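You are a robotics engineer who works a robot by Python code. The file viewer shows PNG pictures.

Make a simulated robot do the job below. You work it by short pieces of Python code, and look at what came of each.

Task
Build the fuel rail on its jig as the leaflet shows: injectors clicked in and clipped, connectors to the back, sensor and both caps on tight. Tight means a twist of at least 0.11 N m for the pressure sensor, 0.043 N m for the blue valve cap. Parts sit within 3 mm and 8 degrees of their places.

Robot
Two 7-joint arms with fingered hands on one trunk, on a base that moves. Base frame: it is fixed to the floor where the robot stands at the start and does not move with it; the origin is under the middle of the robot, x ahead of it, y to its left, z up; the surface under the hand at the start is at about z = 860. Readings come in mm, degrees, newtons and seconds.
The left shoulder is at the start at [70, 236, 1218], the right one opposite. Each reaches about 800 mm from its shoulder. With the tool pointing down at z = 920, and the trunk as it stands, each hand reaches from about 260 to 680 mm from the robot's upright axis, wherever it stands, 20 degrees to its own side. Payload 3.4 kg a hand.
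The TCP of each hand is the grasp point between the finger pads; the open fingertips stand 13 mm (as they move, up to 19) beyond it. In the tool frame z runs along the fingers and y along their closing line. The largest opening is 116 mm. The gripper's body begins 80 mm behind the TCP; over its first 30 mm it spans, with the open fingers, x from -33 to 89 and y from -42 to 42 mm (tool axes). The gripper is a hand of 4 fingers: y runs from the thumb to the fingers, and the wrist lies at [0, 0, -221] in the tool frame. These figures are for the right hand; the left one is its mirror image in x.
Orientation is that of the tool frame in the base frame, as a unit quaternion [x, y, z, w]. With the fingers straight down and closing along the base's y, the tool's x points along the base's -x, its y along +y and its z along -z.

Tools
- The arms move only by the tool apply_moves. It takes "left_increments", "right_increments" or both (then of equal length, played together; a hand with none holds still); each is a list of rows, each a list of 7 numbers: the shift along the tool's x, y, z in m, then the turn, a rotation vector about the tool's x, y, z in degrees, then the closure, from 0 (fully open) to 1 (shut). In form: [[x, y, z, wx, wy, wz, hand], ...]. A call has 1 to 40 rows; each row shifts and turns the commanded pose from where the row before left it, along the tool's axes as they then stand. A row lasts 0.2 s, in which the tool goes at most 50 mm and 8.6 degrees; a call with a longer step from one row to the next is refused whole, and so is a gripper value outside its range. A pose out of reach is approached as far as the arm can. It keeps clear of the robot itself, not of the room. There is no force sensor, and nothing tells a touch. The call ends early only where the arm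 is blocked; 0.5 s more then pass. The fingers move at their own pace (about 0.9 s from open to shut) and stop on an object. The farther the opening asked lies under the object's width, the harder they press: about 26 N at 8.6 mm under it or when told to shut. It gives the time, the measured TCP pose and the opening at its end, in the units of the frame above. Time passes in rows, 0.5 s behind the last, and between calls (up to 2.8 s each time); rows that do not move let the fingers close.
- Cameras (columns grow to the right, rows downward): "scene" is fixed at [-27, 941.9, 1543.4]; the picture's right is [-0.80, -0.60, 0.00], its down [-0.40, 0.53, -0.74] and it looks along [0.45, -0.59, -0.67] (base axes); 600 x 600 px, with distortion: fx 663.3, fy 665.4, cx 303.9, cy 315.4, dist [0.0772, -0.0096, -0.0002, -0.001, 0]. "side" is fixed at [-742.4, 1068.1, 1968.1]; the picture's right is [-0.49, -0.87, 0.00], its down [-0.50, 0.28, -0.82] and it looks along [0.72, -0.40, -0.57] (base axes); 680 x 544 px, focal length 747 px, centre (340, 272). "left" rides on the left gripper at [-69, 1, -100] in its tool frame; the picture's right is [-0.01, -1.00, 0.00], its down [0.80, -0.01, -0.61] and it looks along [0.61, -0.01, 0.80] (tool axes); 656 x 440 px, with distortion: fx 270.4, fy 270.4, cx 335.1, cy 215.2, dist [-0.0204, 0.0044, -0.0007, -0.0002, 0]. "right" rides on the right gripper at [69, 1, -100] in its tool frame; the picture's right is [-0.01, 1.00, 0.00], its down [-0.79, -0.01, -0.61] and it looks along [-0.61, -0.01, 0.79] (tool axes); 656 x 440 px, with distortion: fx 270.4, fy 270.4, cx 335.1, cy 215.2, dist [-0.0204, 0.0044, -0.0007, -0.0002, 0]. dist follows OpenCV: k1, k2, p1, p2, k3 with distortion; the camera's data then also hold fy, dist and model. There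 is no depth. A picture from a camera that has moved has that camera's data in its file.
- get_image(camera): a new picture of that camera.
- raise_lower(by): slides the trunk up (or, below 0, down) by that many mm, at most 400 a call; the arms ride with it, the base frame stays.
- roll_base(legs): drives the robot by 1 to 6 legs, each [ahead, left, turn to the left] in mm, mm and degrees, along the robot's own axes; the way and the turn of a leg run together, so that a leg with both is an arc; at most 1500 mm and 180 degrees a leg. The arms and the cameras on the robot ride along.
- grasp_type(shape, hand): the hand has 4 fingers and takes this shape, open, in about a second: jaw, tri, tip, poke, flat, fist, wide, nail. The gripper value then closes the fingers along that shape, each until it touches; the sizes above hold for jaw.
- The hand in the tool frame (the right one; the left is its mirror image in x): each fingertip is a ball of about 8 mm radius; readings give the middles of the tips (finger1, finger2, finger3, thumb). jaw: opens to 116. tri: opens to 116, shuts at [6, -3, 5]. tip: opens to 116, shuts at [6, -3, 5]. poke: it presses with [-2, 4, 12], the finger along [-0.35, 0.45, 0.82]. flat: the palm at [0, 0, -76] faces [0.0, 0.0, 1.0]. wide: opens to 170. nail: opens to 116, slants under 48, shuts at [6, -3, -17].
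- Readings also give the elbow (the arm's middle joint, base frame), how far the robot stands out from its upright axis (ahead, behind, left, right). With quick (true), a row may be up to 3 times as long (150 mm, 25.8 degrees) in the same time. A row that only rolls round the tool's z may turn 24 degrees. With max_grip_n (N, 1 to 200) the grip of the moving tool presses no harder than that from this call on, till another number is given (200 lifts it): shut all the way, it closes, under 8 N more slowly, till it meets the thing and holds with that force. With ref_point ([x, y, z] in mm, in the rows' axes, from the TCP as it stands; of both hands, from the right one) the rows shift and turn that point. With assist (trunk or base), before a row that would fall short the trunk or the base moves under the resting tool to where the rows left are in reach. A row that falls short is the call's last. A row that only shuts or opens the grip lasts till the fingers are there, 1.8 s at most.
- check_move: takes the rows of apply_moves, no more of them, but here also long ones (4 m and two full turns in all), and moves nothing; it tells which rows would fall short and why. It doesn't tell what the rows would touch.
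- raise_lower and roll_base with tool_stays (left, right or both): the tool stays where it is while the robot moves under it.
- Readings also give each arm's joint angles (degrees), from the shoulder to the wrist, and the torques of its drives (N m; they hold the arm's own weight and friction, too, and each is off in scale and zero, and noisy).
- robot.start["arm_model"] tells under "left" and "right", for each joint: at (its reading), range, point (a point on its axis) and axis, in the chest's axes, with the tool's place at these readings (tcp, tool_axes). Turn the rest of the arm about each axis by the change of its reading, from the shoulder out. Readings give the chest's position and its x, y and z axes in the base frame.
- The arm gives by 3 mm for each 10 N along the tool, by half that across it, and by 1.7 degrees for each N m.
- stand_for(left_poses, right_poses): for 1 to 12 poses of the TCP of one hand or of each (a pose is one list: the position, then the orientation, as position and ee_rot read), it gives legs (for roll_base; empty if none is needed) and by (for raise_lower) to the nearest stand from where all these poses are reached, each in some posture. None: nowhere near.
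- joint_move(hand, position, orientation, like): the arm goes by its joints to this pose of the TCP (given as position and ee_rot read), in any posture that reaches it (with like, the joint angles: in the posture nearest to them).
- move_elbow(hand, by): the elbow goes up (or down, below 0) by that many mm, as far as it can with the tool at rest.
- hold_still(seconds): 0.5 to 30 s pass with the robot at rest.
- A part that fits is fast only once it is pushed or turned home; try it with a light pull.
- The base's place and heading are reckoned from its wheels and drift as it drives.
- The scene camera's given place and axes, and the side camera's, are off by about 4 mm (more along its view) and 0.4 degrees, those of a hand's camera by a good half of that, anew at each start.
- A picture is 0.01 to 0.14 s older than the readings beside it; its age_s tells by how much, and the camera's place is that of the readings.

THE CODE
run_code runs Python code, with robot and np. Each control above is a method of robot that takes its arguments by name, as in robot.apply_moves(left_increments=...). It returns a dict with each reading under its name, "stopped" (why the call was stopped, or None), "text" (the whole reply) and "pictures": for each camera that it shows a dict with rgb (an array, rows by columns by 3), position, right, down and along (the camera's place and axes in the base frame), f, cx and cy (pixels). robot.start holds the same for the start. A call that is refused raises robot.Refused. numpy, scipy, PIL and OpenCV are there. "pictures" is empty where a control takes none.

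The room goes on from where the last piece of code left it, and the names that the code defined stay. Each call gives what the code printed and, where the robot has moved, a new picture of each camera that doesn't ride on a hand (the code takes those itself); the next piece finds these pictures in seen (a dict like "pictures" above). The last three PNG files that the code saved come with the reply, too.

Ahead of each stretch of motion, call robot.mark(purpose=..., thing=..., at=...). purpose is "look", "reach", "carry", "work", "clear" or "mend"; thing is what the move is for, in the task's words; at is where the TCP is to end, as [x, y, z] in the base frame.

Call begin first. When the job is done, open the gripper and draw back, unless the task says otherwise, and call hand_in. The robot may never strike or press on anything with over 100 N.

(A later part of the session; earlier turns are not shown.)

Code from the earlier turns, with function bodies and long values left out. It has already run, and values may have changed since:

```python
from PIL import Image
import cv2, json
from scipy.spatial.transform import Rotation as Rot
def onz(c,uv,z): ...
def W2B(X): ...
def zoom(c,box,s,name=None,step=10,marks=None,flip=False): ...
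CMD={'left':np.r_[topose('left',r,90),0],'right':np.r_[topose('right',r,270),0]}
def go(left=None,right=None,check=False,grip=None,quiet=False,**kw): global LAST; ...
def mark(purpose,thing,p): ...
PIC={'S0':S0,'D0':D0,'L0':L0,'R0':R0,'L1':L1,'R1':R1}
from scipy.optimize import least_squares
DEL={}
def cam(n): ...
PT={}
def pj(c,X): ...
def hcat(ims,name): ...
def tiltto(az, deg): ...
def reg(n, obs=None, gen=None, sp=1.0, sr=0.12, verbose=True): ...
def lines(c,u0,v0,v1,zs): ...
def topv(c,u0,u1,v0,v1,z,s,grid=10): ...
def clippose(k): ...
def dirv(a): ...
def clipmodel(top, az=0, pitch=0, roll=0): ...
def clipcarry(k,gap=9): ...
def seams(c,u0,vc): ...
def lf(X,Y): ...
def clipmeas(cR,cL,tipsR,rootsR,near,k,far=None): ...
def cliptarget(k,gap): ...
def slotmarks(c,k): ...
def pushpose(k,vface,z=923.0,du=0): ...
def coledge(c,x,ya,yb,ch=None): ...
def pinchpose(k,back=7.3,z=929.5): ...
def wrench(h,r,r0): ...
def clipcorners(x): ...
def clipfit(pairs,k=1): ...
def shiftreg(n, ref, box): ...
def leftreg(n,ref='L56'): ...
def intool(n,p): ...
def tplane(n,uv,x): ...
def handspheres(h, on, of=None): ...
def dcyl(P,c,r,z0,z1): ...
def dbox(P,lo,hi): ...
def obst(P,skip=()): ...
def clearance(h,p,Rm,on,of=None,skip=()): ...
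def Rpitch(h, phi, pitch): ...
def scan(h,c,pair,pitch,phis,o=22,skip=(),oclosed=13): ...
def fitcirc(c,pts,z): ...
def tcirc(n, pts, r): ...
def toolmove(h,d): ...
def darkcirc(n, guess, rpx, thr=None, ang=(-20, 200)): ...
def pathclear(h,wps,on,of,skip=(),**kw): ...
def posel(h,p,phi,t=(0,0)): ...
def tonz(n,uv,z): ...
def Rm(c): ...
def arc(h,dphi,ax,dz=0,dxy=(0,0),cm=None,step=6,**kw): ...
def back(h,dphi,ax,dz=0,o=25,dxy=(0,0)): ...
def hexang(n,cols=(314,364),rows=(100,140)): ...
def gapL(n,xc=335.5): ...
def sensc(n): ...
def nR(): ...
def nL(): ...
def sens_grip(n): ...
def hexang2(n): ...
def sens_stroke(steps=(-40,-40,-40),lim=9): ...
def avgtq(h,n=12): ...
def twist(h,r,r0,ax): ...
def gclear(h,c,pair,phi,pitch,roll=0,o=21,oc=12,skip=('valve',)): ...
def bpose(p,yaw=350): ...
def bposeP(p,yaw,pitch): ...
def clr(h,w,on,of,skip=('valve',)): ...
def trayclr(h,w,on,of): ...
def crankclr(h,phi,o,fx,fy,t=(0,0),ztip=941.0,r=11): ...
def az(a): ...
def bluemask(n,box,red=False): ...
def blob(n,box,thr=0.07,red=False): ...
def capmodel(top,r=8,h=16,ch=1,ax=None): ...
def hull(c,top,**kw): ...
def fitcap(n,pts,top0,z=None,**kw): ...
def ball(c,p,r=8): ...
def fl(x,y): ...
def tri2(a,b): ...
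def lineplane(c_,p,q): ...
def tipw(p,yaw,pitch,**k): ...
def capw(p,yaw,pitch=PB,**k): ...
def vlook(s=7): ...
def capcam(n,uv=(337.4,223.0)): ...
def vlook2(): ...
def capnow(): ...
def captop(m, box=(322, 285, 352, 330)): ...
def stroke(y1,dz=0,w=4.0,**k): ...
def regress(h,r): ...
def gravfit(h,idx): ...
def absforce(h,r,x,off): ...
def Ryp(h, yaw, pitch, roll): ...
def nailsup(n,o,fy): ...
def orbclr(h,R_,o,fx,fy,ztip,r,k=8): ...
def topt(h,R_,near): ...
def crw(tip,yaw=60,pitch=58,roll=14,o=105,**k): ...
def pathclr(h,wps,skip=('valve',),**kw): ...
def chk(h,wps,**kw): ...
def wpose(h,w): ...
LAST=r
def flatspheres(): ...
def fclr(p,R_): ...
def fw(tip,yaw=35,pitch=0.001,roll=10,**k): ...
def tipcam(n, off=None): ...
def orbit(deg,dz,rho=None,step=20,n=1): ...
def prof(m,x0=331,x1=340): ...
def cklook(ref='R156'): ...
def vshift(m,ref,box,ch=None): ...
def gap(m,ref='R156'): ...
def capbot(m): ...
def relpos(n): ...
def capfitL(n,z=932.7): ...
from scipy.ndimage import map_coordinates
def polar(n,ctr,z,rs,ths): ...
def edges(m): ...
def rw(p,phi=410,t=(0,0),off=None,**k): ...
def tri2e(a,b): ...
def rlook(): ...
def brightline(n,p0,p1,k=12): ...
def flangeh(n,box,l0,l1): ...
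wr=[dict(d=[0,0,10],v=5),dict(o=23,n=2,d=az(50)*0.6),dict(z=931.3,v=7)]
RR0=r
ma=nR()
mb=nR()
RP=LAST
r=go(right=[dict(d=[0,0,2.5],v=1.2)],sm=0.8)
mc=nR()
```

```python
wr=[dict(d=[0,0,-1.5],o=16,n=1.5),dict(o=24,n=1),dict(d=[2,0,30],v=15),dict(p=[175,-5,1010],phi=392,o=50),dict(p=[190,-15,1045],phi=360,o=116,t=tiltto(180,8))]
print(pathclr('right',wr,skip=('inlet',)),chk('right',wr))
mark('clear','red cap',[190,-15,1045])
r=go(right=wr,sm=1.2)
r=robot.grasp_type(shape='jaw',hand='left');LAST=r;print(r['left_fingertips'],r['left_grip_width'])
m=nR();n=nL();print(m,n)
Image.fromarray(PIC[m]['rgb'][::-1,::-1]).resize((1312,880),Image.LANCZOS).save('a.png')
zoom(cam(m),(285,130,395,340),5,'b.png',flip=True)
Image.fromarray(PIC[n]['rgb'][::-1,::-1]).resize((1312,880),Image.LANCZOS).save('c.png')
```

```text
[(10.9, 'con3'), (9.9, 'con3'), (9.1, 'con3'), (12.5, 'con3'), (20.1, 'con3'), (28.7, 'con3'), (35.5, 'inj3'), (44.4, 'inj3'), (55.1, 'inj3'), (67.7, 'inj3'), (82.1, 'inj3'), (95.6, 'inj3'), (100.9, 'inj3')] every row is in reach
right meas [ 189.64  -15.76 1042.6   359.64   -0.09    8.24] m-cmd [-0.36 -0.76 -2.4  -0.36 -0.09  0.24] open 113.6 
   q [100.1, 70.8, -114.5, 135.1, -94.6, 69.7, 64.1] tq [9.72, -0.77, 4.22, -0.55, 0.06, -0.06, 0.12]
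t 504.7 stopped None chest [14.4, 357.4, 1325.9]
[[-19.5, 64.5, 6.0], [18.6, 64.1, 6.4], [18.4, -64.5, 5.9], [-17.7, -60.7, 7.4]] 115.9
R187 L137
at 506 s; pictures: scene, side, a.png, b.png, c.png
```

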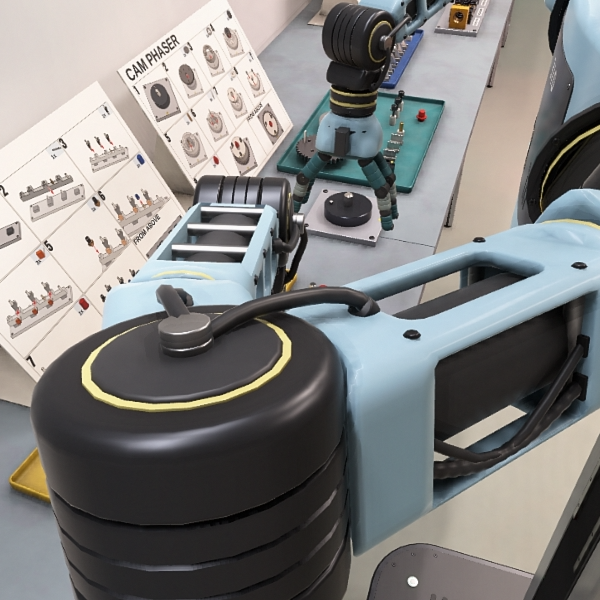

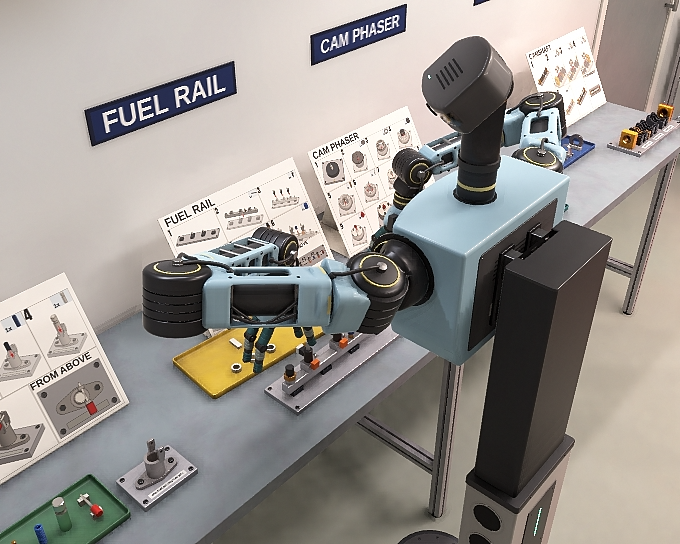

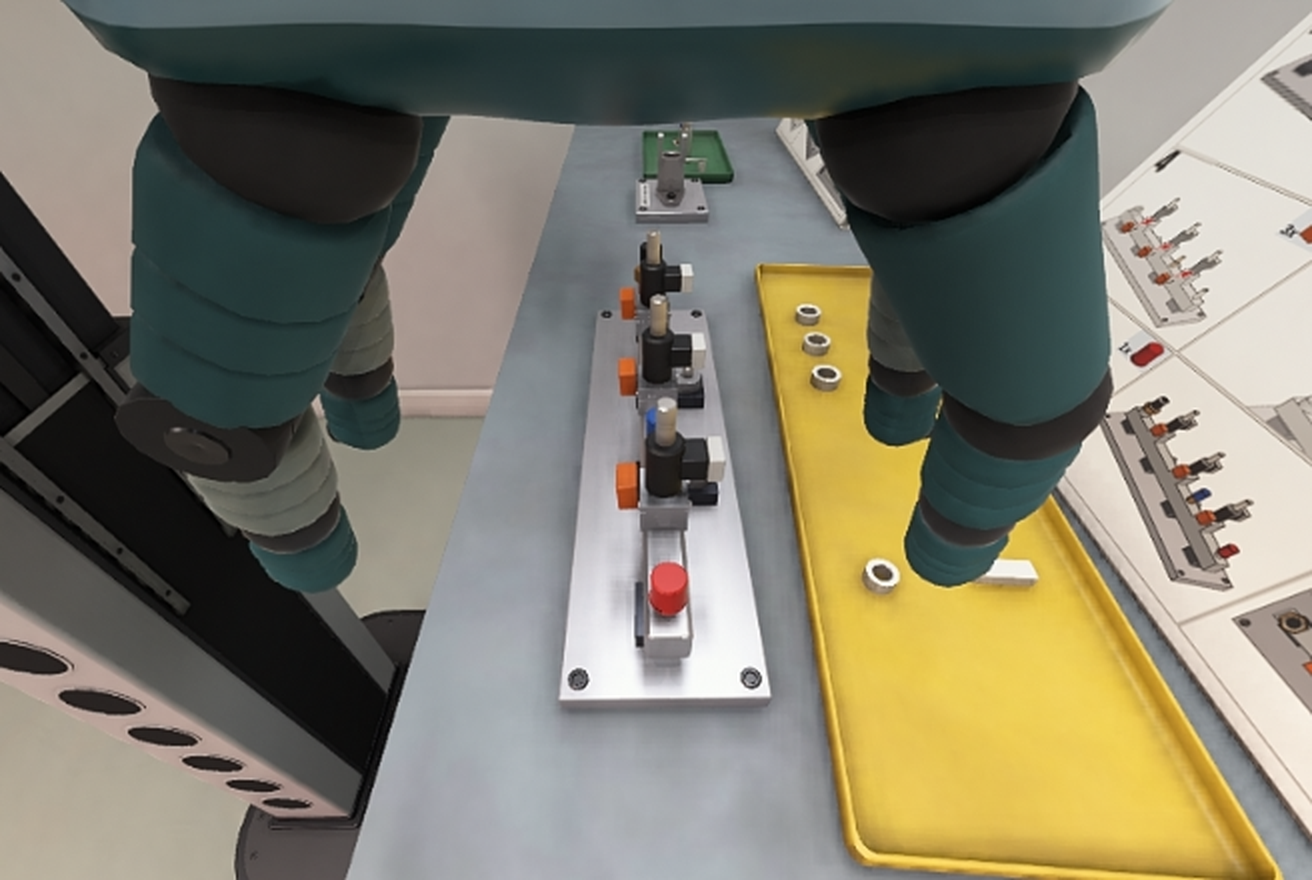

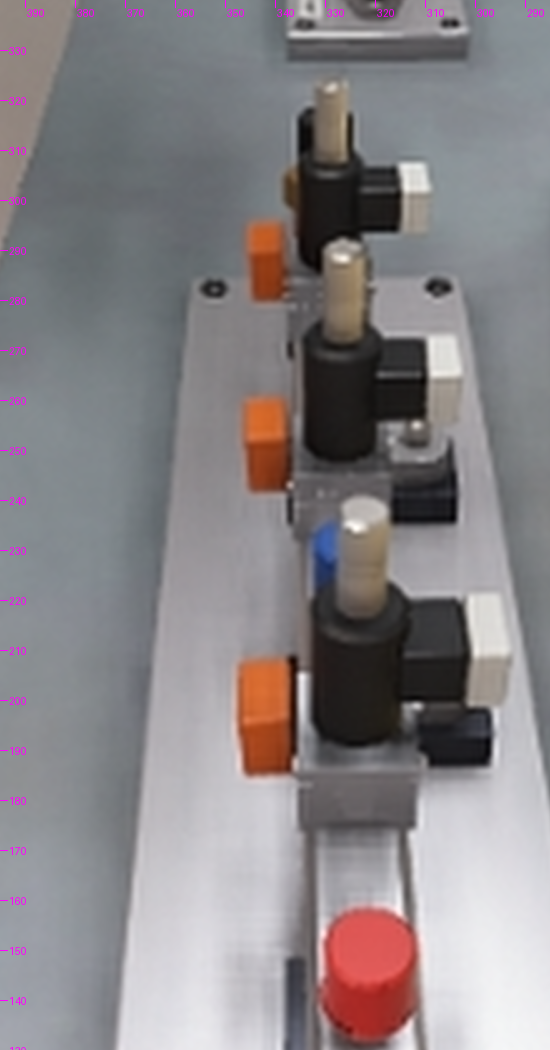

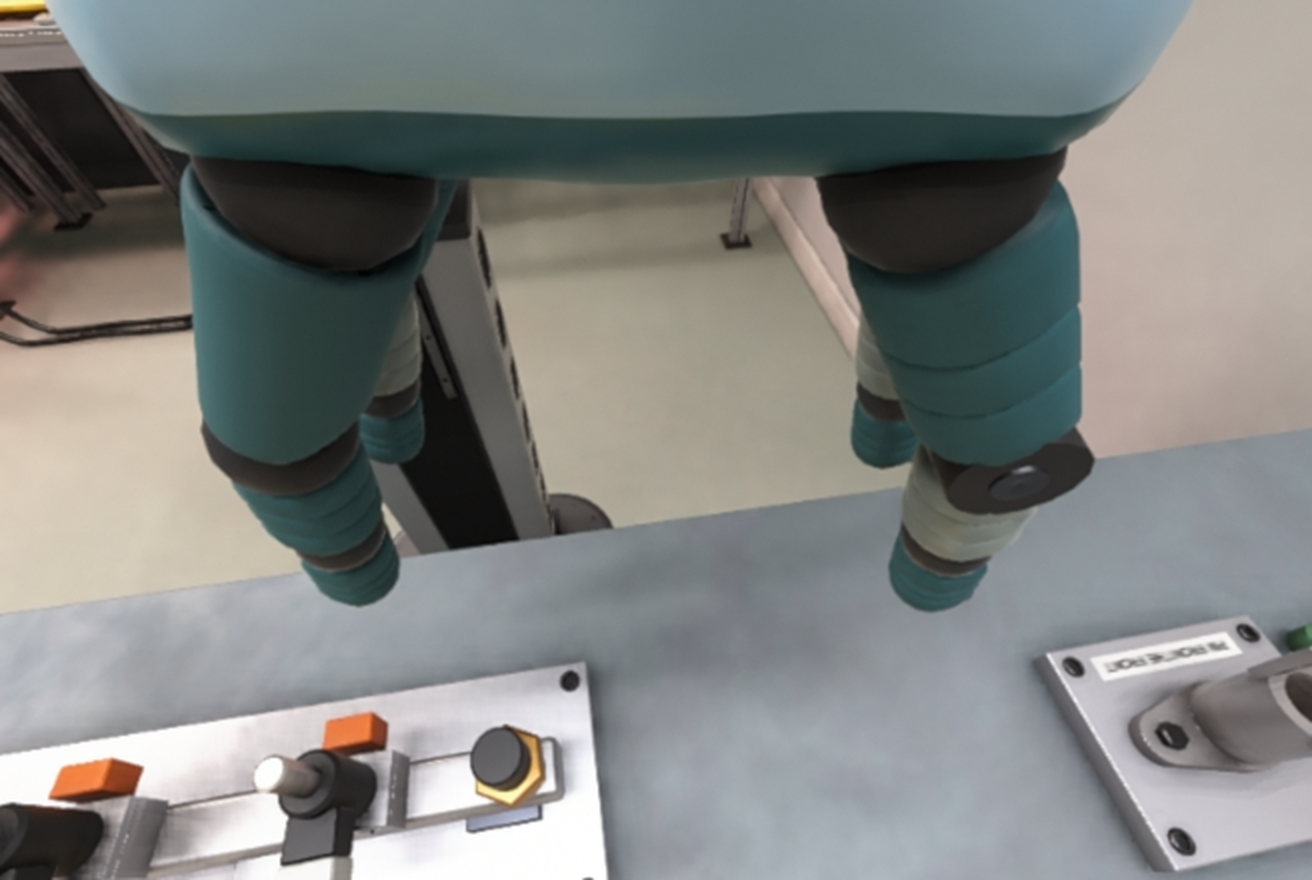

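```python
c2=cam(m)
def darkc(n,g,r=5):
    a=PIC[n]['rgb'].astype(float).mean(-1);x0,y0=int(g[0])-r-2,int(g[1])-r-2;s=a[y0:y0+2*r+5,x0:x0+2*r+5];w=(s<0.62*np.percentile(s,85)).astype(np.uint8)
    Y,X=np.nonzero(w);return np.array([x0+(X.min()+X.max()+1)/2,y0+(Y.min()+Y.max()+1)/2])
obs={'sFR':darkc(m,fl(578,679),6),'sBR':darkc(m,fl(750,678),6),'sFL':np.array([352.3,282.4]),'sBL':np.array([307.4,282.6])}
c2=reg(m,obs,sp=2.0,sr=.3)
ims=[zoom(c2,(288,172,352,245),11,flip=True),zoom(c2,(298,230,352,328),8,flip=True)];hcat(ims,'a.png')
for nm,p,z in (('red top',(321.2,150.7),930.8),('stem3',(322.3,237.3),981.3),('stem2',(326.2,289.8),981.3),('stem1',(328.6,322.6),981.3),
               ('clip3 front',(347.3,204),935),('clip2 front',(346.4,257),935),('clip1 front',(345.6,293.5),935),
               ('clip3 rear',(337.2,204),935),('clip2 rear',(338.2,257),935),('clip1 rear',(339,293.5),935),
               ('cup3 FR',(335.4,187.3),925.8),('cup3 BR',(310.6,187.8),925.8)):
    print(nm,W2B(onz(c2,p,z)).round(1))
print(PT['pinL'],PT['pinR'])
```

```text
R187 reg [ 0.82 -0.55 -2.25  0.32 -0.06  0.25] {'sFR': [-0.9, -1.4], 'sBR': [0.8, 0.3], 'sFL': [-0.0, 0.2], 'sBL': [0.0, 0.0]}
red top [149.5  -1.3 930.8]
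stem3 [ 97.   -1.6 981.3]
stem2 [  7.5  -2.1 981.3]
stem1 [-80.   -2.5 981.3]
clip3 front [ 91.7 -24.5 935. ]
clip2 front [  2.9 -25.6 935. ]
clip1 front [-88.4 -26.4 935. ]
clip3 rear [ 91.8 -14.6 935. ]
clip2 rear [  3.  -15.6 935. ]
clip1 rear [-88.3 -16.8 935. ]
cup3 FR [105.3 -12.9 925.8]
cup3 BR [104.9  11.1 925.8]
[-44.78  22.35 900.8 ] [ 47.28  21.55 900.99]
at 506 s; pictures: a.png
```

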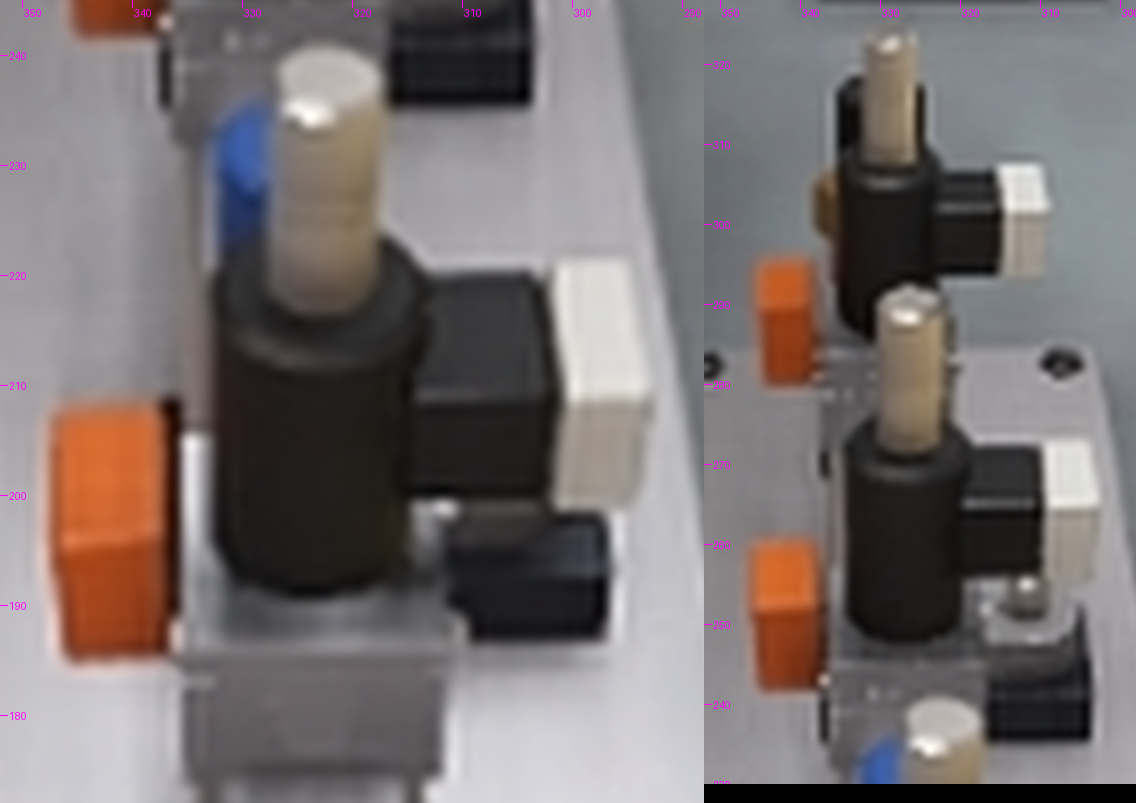

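```python
ks=list(PIC.keys());i0=ks.index('R70');i1=ks.index('R118')
for k in ks[i0:i1]:
    if 'cmd' in PIC[k]: print(k,PIC[k]['cmd'][:4].round().astype(int).tolist(),round(116*(1-PIC[k]['cmd'][6])),end=' | ')
```

```text
R70 [100, 95, 898, 422] 22 | R71 [100, 95, 898, 422] 9 | R72 [96, 95, 942, 422] 9 | L73 [-292, 122, 962, 140] 116 | R73 [96, 95, 942, 422] 9 | R74 [-153, -19, 960, 422] 9 | L74 [-292, 122, 962, 140] 116 | R75 [-154, -17, 948, 422] 9 | L75 [-292, 122, 962, 140] 116 | R76 [-153, -18, 940, 422] 9 | L76 [-292, 122, 962, 140] 116 | R77 [-154, 14, 940, 302] 9 | L77 [-292, 122, 962, 140] 116 | R78 [-153, -18, 942, 422] 25 | L78 [-292, 122, 962, 140] 116 | R79 [-152, -18, 942, 422] 9 | R80 [-153, 14, 941, 302] 9 | L79 [-292, 122, 962, 140] 116 | R81 [-152, -18, 941, 422] 25 | L80 [-292, 122, 962, 140] 116 | R82 [-153, -18, 943, 422] 9 | R83 [-154, 15, 942, 302] 9 | L81 [-292, 122, 962, 140] 116 | R84 [-153, -18, 942, 422] 25 | L82 [-292, 122, 962, 140] 116 | R85 [-153, -17, 941, 422] 9 | R86 [-163, -1, 941, 362] 9 | R87 [-154, 16, 940, 302] 9 | L83 [-292, 122, 962, 140] 116 | R88 [-153, -17, 941, 422] 25 | L84 [-292, 122, 962, 140] 116 | R89 [-152, -18, 942, 422] 9 | R90 [-162, -2, 942, 362] 9 | R91 [-154, 15, 942, 302] 9 | R92 [-152, -18, 942, 422] 25 | L85 [-292, 122, 962, 140] 116 | R93 [-153, -18, 941, 422] 9 | R94 [-163, -2, 940, 362] 9 | R95 [-155, 15, 940, 302] 9 | R96 [-153, -18, 940, 422] 25 | L86 [-292, 122, 962, 140] 116 | R97 [-153, -19, 940, 422] 9 | R98 [-163, -3, 940, 362] 9 | R99 [-155, 14, 939, 302] 9 | R100 [-153, -19, 939, 422] 25 | L87 [-292, 122, 962, 140] 116 | L88 [-292, 122, 962, 140] 116 | R101 [-152, -19, 940, 422] 9 | R102 [-161, -9, 940, 382] 9 | R103 [-161, 4, 940, 342] 9 | R104 [-154, 14, 939, 302] 9 | L89 [-292, 122, 962, 140] 116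 | R105 [-153, -19, 939, 422] 25 | L90 [-292, 122, 962, 140] 116 | R106 [-153, -19, 938, 422] 9 | R107 [-162, -9, 938, 382] 9 | R108 [-162, 4, 937, 342] 9 | R109 [-155, 14, 937, 302] 9 | L91 [-292, 122, 962, 140] 116 | R110 [-154, -19, 937, 422] 25 | L92 [-292, 122, 962, 140] 116 | R111 [-153, -20, 937, 422] 9 | R112 [-162, -10, 937, 382] 9 | R113 [-162, 3, 937, 342] 9 | R114 [-155, 13, 936, 302] 9 | L93 [-292, 122, 962, 140] 116 | R115 [-153, -19, 936, 422] 25 | L94 [-292, 122, 962, 140] 116 | R116 [-154, -19, 935, 422] 9 | R117 [-162, -9, 935, 382] 9 |
at 506 s; pictures: none, as the robot has not moved
```

```python
i0=ks.index('R14');i1=ks.index('R70')
for k in ks[i0:i1]:
    if 'cmd' in PIC[k]: print(k,PIC[k]['cmd'][:4].round().astype(int).tolist(),round(116*(1-PIC[k]['cmd'][6])),end=' | ')
```

```text
R14 [208, -15, 935, 340] 116 | L29 [8, 13, 966, 242] 0 | R15 [208, -15, 935, 340] 116 | L30 [8, 13, 975, 242] 0 | R16 [208, -15, 935, 340] 116 | L31 [8, 13, 975, 242] 22 | R17 [208, -15, 935, 340] 116 | L32 [-160, 136, 929, 238] 24 | L33 [-160, 136, 929, 238] 17 | L34 [-160, 136, 929, 238] 0 | L35 [-83, 16, 1006, 240] 0 | R18 [208, -15, 935, 340] 116 | L36 [-80, 16, 992, 238] 0 | R19 [208, -15, 935, 340] 116 | L37 [-79, 16, 982, 238] 0 | R20 [208, -15, 935, 340] 116 | L38 [-79, 15, 965, 235] 0 | R21 [208, -15, 935, 340] 116 | L39 [-79, 15, 973, 235] 0 | R22 [208, -15, 935, 340] 116 | L40 [-79, 15, 1005, 235] 22 | R23 [208, -15, 935, 340] 116 | L41 [-228, -18, 935, 200] 116 | R24 [188, 168, 912, 250] 28 | R25 [187, 170, 880, 252] 27 | R26 [189, 170, 879, 252] 23 | R27 [189, 170, 879, 252] 8 | R28 [189, 170, 914, 252] 8 | R29 [-89, -74, 936, 450] 8 | L42 [-228, -18, 935, 200] 116 | R30 [-90, -67, 935, 449] 8 | L43 [-228, -18, 935, 200] 116 | R31 [-90, -66, 935, 449]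 8 | L44 [-228, -18, 935, 200] 116 | R32 [-90, -52, 936, 449] 8 | L45 [-228, -18, 935, 200] 116 | R33 [-90, -34, 935, 449] 8 | L46 [-228, -18, 935, 200] 116 | R34 [-90, -73, 928, 449] 2 | L47 [-228, -18, 935, 200] 116 | R35 [-90, -53, 929, 449] 2 | L48 [-228, -18, 935, 200] 116 | R36 [-90, -45, 929, 449] 2 | L49 [-228, -18, 935, 200] 116 | R37 [-90, -43, 929, 449] 2 | L50 [-228, -18, 935, 200] 116 | R38 [-91, -38, 934, 449] 6 | L51 [-228, -18, 935, 200] 116 | R39 [-91, -42, 934, 449] 6 | L52 [-228, -18, 935, 200] 116 | L53 [-228, -18, 935, 200] 116 | R40 [-91, -42, 934, 449] 6 | L54 [-228, -18, 935, 200] 116 | R41 [-90, -39, 928, 449] 2 | L55 [-228, -18, 935, 200] 116 | R42 [-90, -34, 926, 449] 2 | L56 [-228, -18, 935, 200] 116 | R43 [-91, -53, 931, 449] 10 | R44 [136, 224, 912, 269] 24 | L57 [-228, -18, 935, 200] 116 | R45 [139, 226, 880, 270] 24 | R46 [136, 217, 920, 270] 8 | R47 [1, -73, 936, 450] 8 | L58 [-228, -18, 935, 200] 116 | R48 [0, -67, 935, 450] 8 | L59 [-228, -18, 935, 200] 116 | R49 [0, -52, 934, 450] 8 | L60 [-228, -18, 935, 200] 116 | R50 [1, -41, 934, 450] 8 | L61 [-228, -18, 935, 200] 116 | R51 [1, -31, 934, 450] 8 | L62 [-228, -18, 935, 200] 116 | R52 [2, -37, 934, 450] 8 | L63 [-228, -18, 935, 200] 116 | R53 [2, -40, 934, 450] 8 | L64 [-228, -18, 935, 200] 116 | R54 [2, -35, 934, 450] 8 | R55 [2, -55, 940, 450] 25 | L65 [-228, -18, 935, 200] 116 | R56 [227, 231, 909, 250] 20 | R57 [228, 231, 885, 249] 20 | R58 [221, 225, 885, 249] 14 | R59 [221, 222, 879, 249] 21 | R60 [218, 213, 919, 249] 8 | R61 [92, -73, 934, 450] 8 | L66 [-228, -18, 935, 200] 116 | R62 [94, -67, 933, 449] 8 | L67 [-228, -18, 935, 200] 116 | R63 [94, -48, 933, 449] 8 | L68 [-228, -18, 935, 200] 116 | R64 [93, -29, 933, 449] 8 | L69 [-228, -18, 935, 200] 116 | R65 [93, -23, 932, 449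] 8 | R66 [93, -38, 933, 449] 8 | L70 [-228, -18, 935, 200] 116 | R67 [93, -54, 939, 449] 25 | L71 [-228, -18, 935, 200] 116 | R68 [99, 95, 926, 422] 28 | L72 [-292, 122, 962, 140] 116 | R69 [100, 94, 898, 422] 28 |
at 506 s; pictures: none, as the robot has not moved
```

```python
ims=[]
for k in ('L56','L57','L65','L71'):
    c_=cam(k);p=pj(c_,[-99,-16,927]);print(k,p);ims.append(zoom(c_,(p[0]-32,p[1]-22,p[0]+24,p[1]+45),7,flip=True))
hcat(ims,'a.png')
c_=cam('L111');hcat([zoom(c_,(345,285,385,335),12,flip=True),zoom(cam('L113'),(350,285,395,345),10,flip=True)],'b.png')
```

```text
L56 [287.38 281.27]
L57 [287.35 281.81]
L65 [286.94 281.43]
L71 [286.53 280.97]
at 506 s; pictures: a.png, b.png
```

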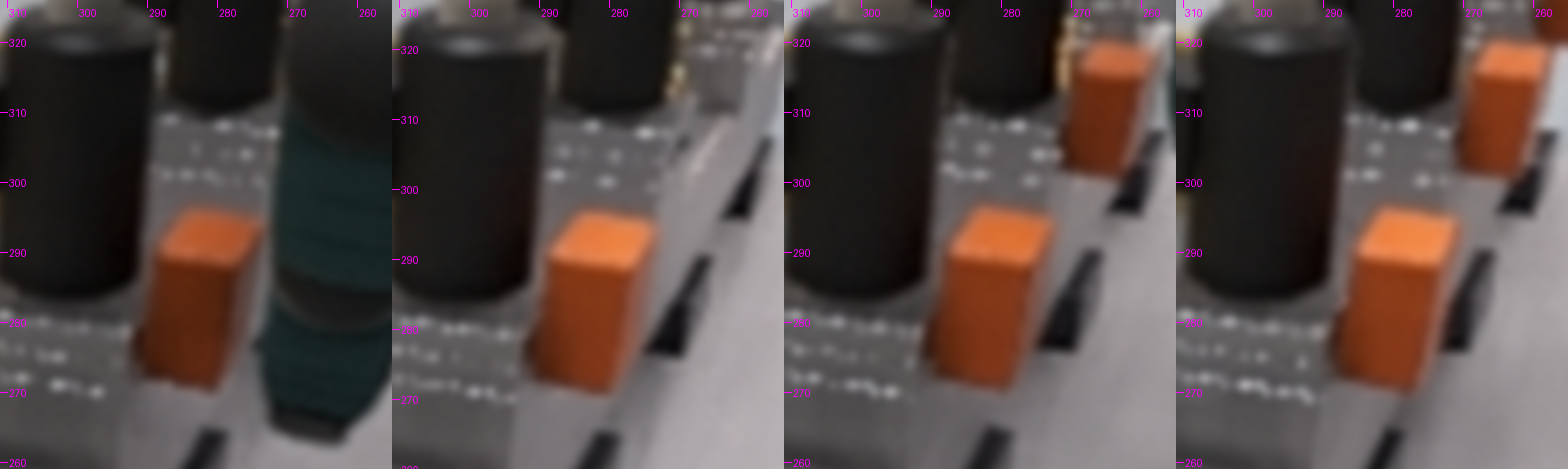

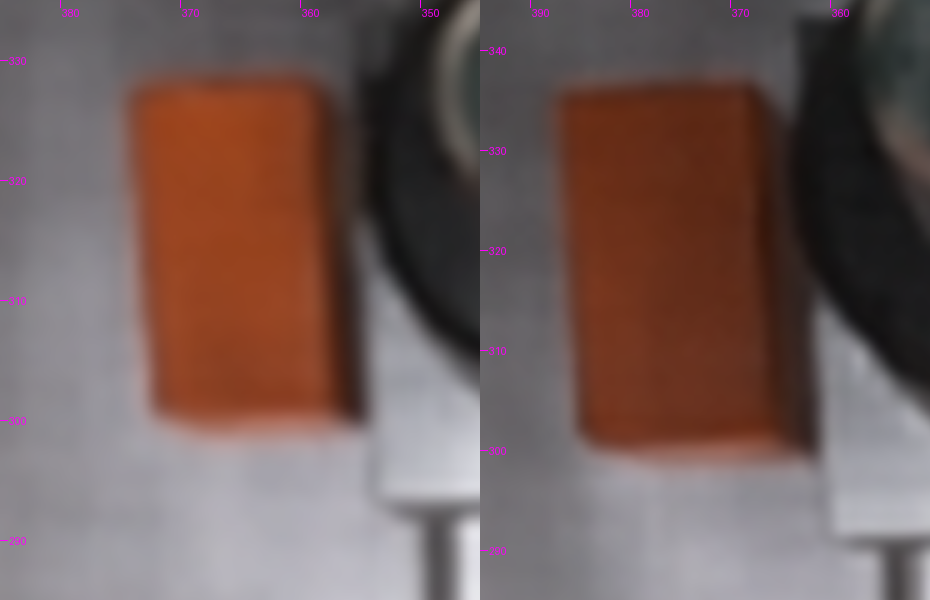

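```python
def omask(n,box,thr=0.14):
    a=PIC[n]['rgb'].astype(np.float32);x0,y0,x1,y1=box;s=((a[...,0]-a[...,2])/(a.sum(-1)+30))[y0:y1,x0:x1];S=cv2.resize(s,None,fx=8,fy=8,interpolation=cv2.INTER_CUBIC)
    cs,_=cv2.findContours((S>thr).astype(np.uint8),cv2.RETR_EXTERNAL,cv2.CHAIN_APPROX_NONE);return (max(cs,key=cv2.contourArea)[:,0,:]+.5)/8+np.array(box[:2])
def headfit(n,k,box):
    c_=cam(n);pts=omask(n,box)[::6];u0=PT['jcup%d'%k][0]
    def corners(x):
        B=np.array([[a*8,b*4.6,cz*7.5] for a in(-1,1) for b in(-1,1) for cz in(-1,1)]);return Rot.from_rotvec([np.radians(x[3]),0,0]).apply(B)+x[:3]
    def f(x):
        H=cv2.convexHull(pj(c_,corners(x)).astype(np.float32));return np.r_[[cv2.pointPolygonTest(H,(float(p[0]),float(p[1])),True)-x[4] for p in pts],(x[0]-u0)*.8,x[3]*.15,x[4]*2]
    s=least_squares(f,[u0,-20,927.5,0,0],jac=lambda x:np.array([(f(x+e*.1)-f(x-e*.1))/.2 for e in np.eye(5)]).T,loss='soft_l1',f_scale=.4);return s.x
def bodyv(n,k,z=941):
    c_=cam(n);u0=PT['jcup%d'%k][0];vs=np.arange(-17,-6,.05);out=[]
    for zz in (z-3,z,z+3,z+6):
        uv=pj(c_,np.c_[vs*0+u0,vs,vs*0+zz]);g=map_coordinates(PIC[n]['rgb'].astype(float).mean(-1),[uv[:,1]-.5,uv[:,0]-.5],order=3);out.append(vs[np.argmin(np.gradient(g))])
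    return np.median(out)+9,np.round(out,1)
for n_,k,box in (('L56',1,(272,266,296,300)),('L57',1,(270,266,296,300)),('L71',1,(268,266,296,300)),('R187',1,(335,277,350,299)),('L65',2,(257,297,275,323)),('L71',2,(256,297,275,323)),('R187',2,(335,239,350,263)),('R187',3,(334,182,351,211))):
    x=headfit(n_,k,box);b,o=bodyv(n_,k,946);print(n_,k,x.round(2),'inj v',round(b,2),o,'dist',round(b-x[1],2))
```

```text
L56 1 [-90.52 -17.71 926.98   5.24  -0.56] inj v -0.95 [-10.1 -10.   -9.6  -9.9] dist 16.76
L57 1 [-90.52 -18.08 926.95   3.48  -0.79] inj v -0.92 [-10.   -9.9  -9.5  -9.9] dist 17.15
L71 1 [-90.51 -19.86 927.4    3.47  -0.95] inj v -2.22 [-11.2 -11.4 -11.2 -10.8] dist 17.63
R187 1 [-90.24 -21.28 925.49   3.53  -0.51] inj v -6.72 [-15.2 -16.4 -16.2 -12.1] dist 14.55
L65 2 [  1.07 -17.36 927.    -5.78  -1.05] inj v -0.95 [-10.6 -10.   -9.6  -9.9] dist 16.41
L71 2 [  0.94 -18.82 927.78   1.42  -0.84] inj v -0.87 [-10.5  -9.9  -9.8  -9.6] dist 17.94
R187 2 [  1.18 -20.31 925.85   3.74  -0.6 ] inj v -2.55 [-11.5 -11.5 -11.5 -15.2] dist 17.76
R187 3 [ 92.43 -19.36 925.92   2.8   -0.7 ] inj v -1.65 [-15.2 -10.6 -10.6 -10.6] dist 17.71
at 506 s; pictures: none, as the robot has not moved
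```

```python
hcat([zoom(c2,(350,85,385,115),14,flip=True,marks=[pj(c2,PT['sFR'])]),zoom(c2,(265,85,300,115),14,flip=True,marks=[pj(c2,PT['sBR'])]),zoom(c2,(300,105,345,165),9,flip=True)],'a.png')
cl=cam(n);print(n)
zoom(cl,(350,0,530,115),8,'b.png',flip=True,marks=[pj(cl,PT['sFL']),pj(cl,PT['sBL'])])
```

```text
L137
at 506 s; pictures: a.png, b.png
```

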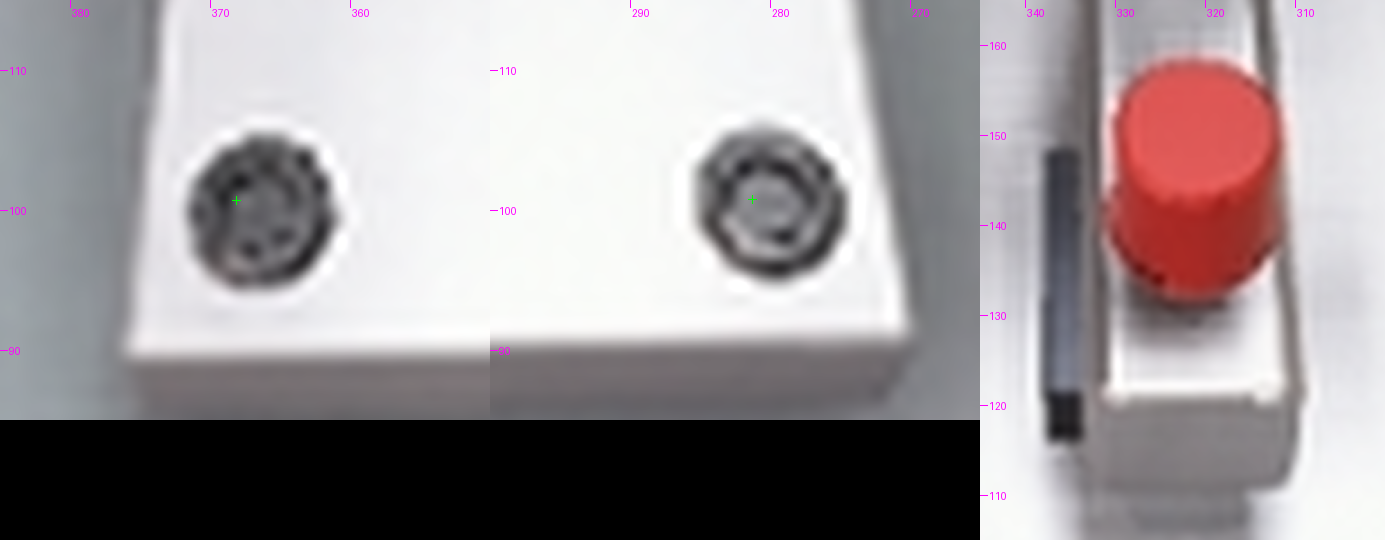

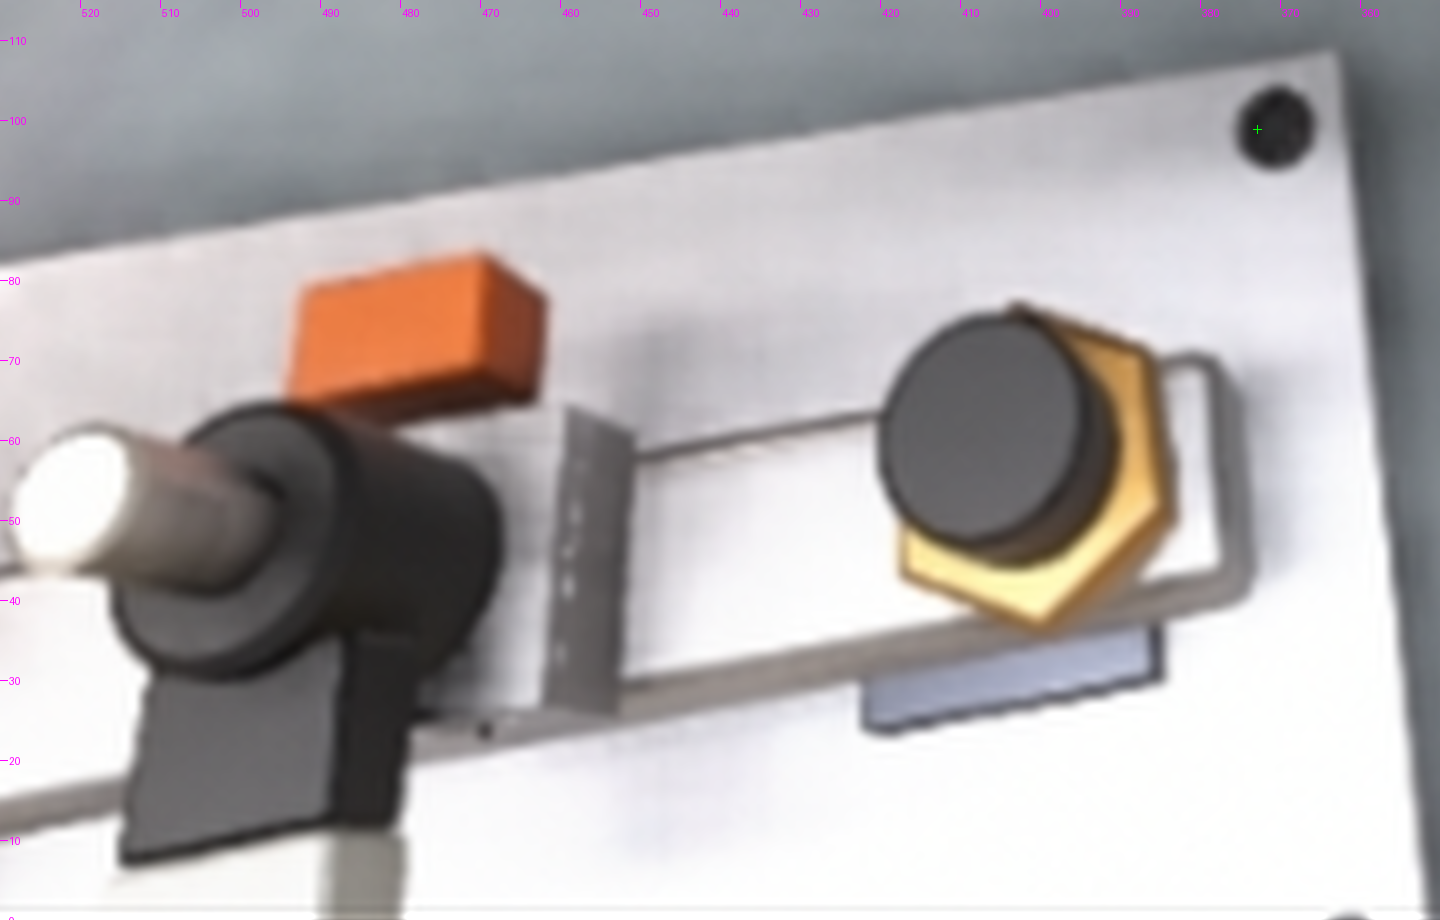

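```python
DEL.pop(m,None)
c2=reg(m,{'sFR':np.array([366.3,100.0]),'sBR':np.array([279.9,100.6]),'sFL':np.array([352.3,282.4]),'sBL':np.array([307.4,282.6])},sp=2.0,sr=.3)
mid=lambda u:np.interp(u,[-165,166.8],[-0.97,-3.39])
for nm,p,z in (('end',(320.9,121.3),907.5),('red',(321.3,150.9),931),('cup3',(323,187.5),925.8),('stem2',(326.2,289.8),981.3),('stem1',(328.6,322.6),981.3),('sensor',(330,314),944)):
    X=W2B(onz(c2,p,z));print(nm,X.round(1),'off',round(X[1]-mid(X[0]),2))
cl=reg(n,{'sFL':np.array([370.5,99.0])},sp=2.0,sr=.1)
print('plate edge',[W2B(onz(cl,p,872.5)).round(1) for p in ((363,108.7),(529,82.3))])
for nm,p,z in (('sensor top',(407.5,61.5),944),('stem1',(521,52.5),981.3),('cup1 FL',(459.3,64.5),925.8),('cup1 BL',(462.2,26.8),925.8),('clip FL',(469.7,83.3),935),('clip BL',(470.3,68.6),935),('clip foot',(463,64.7),920)):
    X=W2B(onz(cl,p,z));print(nm,X.round(1),'off',round(X[1]-mid(X[0]),2))
```

```text
R187 reg [-0.53 -0.19 -0.03  0.04  0.05 -0.01] {'sFR': [-0.0, -0.0], 'sBR': [0.0, 0.0], 'sFL': [-0.1, -0.0], 'sBL': [0.0, 0.1]}
end [163.2  -2.3 907.5] off 1.11
red [148.4  -2.6 931. ] off 0.66
cup3 [104.1  -1.9 925.8] off 1.01
stem2 [  5.4  -2.4 981.3] off -0.23
stem1 [-81.8  -2.5 981.3] off -0.89
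sensor [-138.5   -2.6  944. ] off -1.4
L137 reg [ 0.53 -2.03  0.11 -0.02 -0.01  0.01] {'sFL': [0.1, -0.0]}
plate edge [array([-173.6,  -49.9,  872.5]), array([-14.9, -51.3, 872.5])]
sensor top [-144.1   -2.5  944. ] off -1.41
stem1 [-90.5  -1.6 981.3] off -0.09
cup1 FL [-102.5  -13.9  925.8] off -12.47
cup1 BL [-102.8    9.6  925.8] off 11.02
clip FL [-97.1 -25.9 935. ] off -24.42
clip BL [-97.9 -15.9 935. ] off -14.46
clip foot [-97.5 -15.7 920. ] off -14.25
at 506 s; pictures: none, as the robot has not moved
```

```python
from PIL import Image
for cam in ["scene","side"]:
    r = robot.get_image(camera=cam)
    im = Image.fromarray(r["pictures"][cam]["rgb"])
    im = im.resize((im.width*2, im.height*2), Image.LANCZOS)
    im.save(f"final_{cam}.png")
print(r["text"][:1500])
```

```text
taken
at 506 s; pictures: final_scene.png, final_side.png
```

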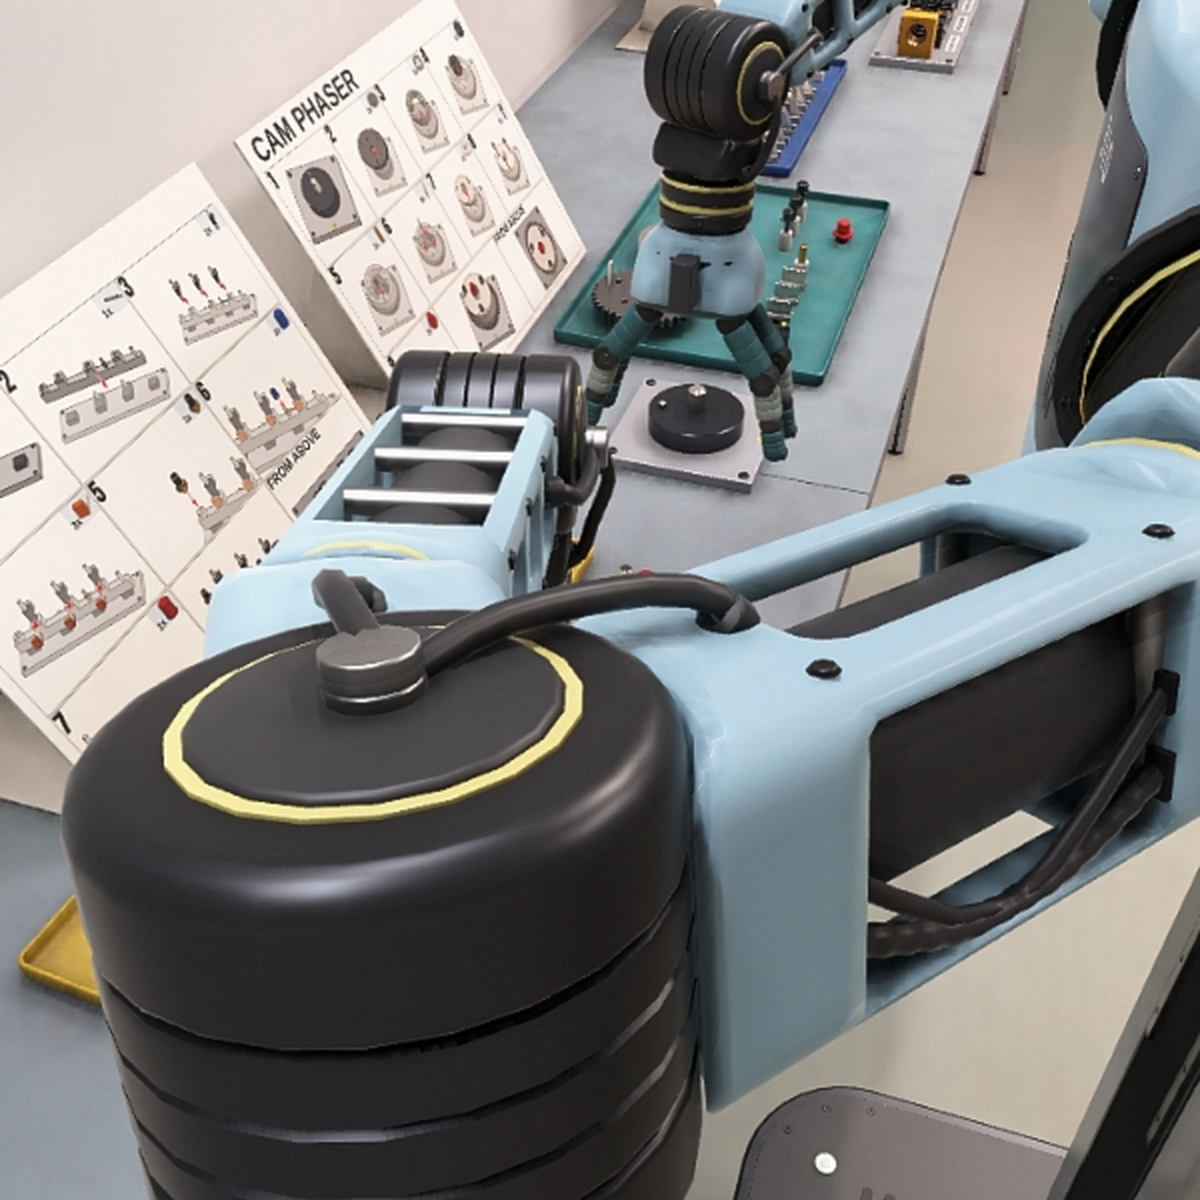

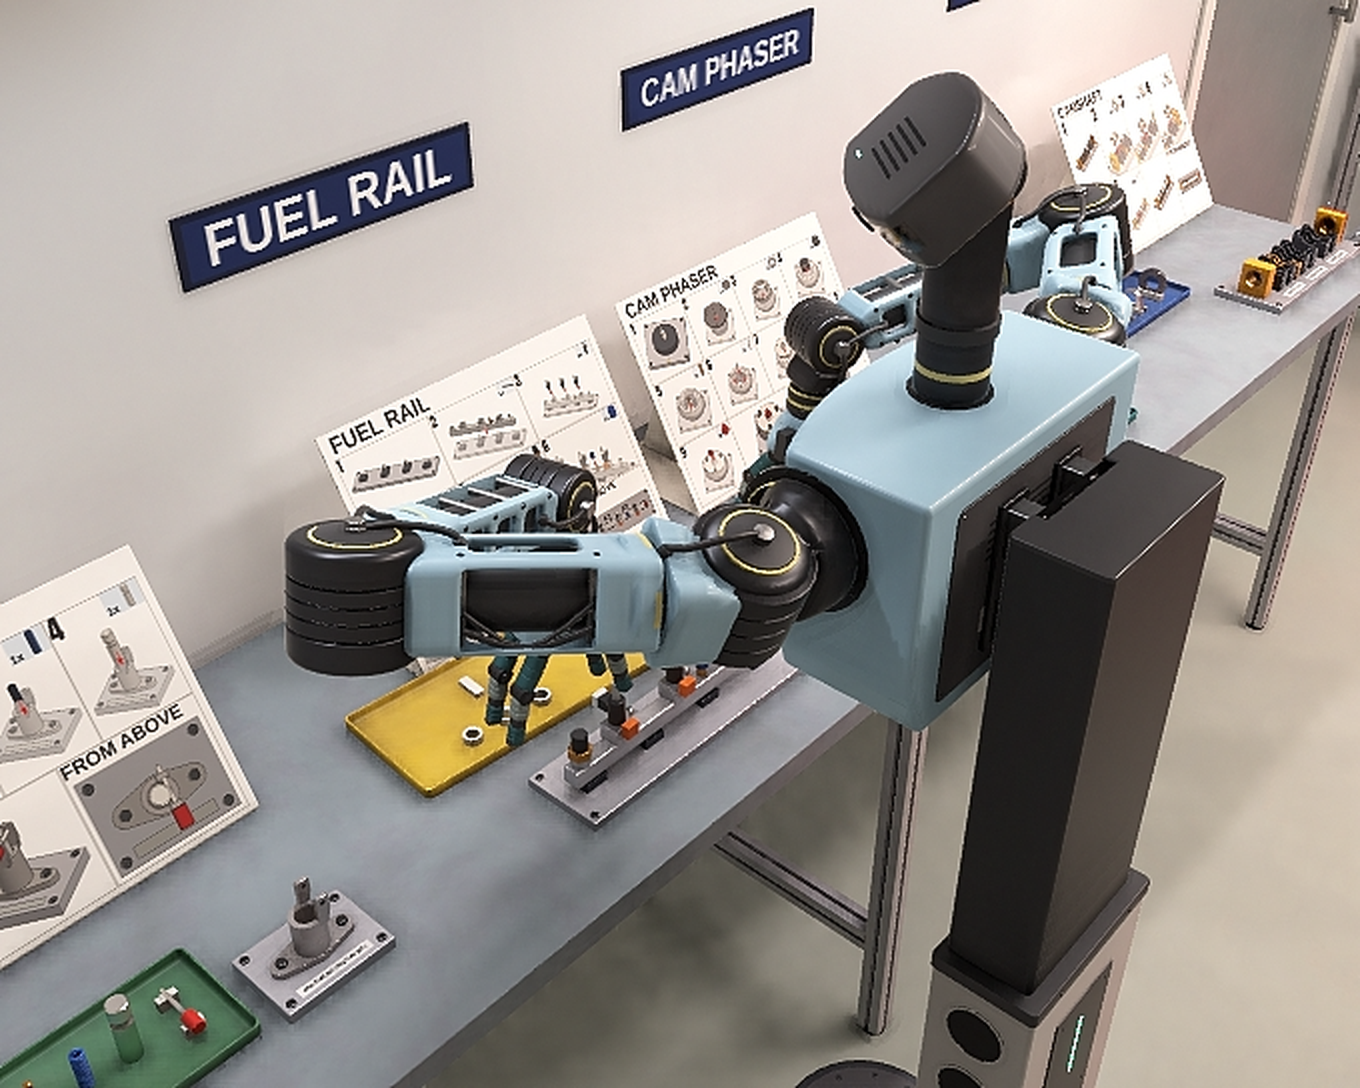

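```python
for cam in ["left","right"]:
    r = robot.get_image(camera=cam)
    im = Image.fromarray(r["pictures"][cam]["rgb"])
    im = im.resize((im.width*2, im.height*2), Image.LANCZOS)
    im.save(f"final_{cam}.png")
```

```text
at 506 s; pictures: final_left.png, final_right.png
```

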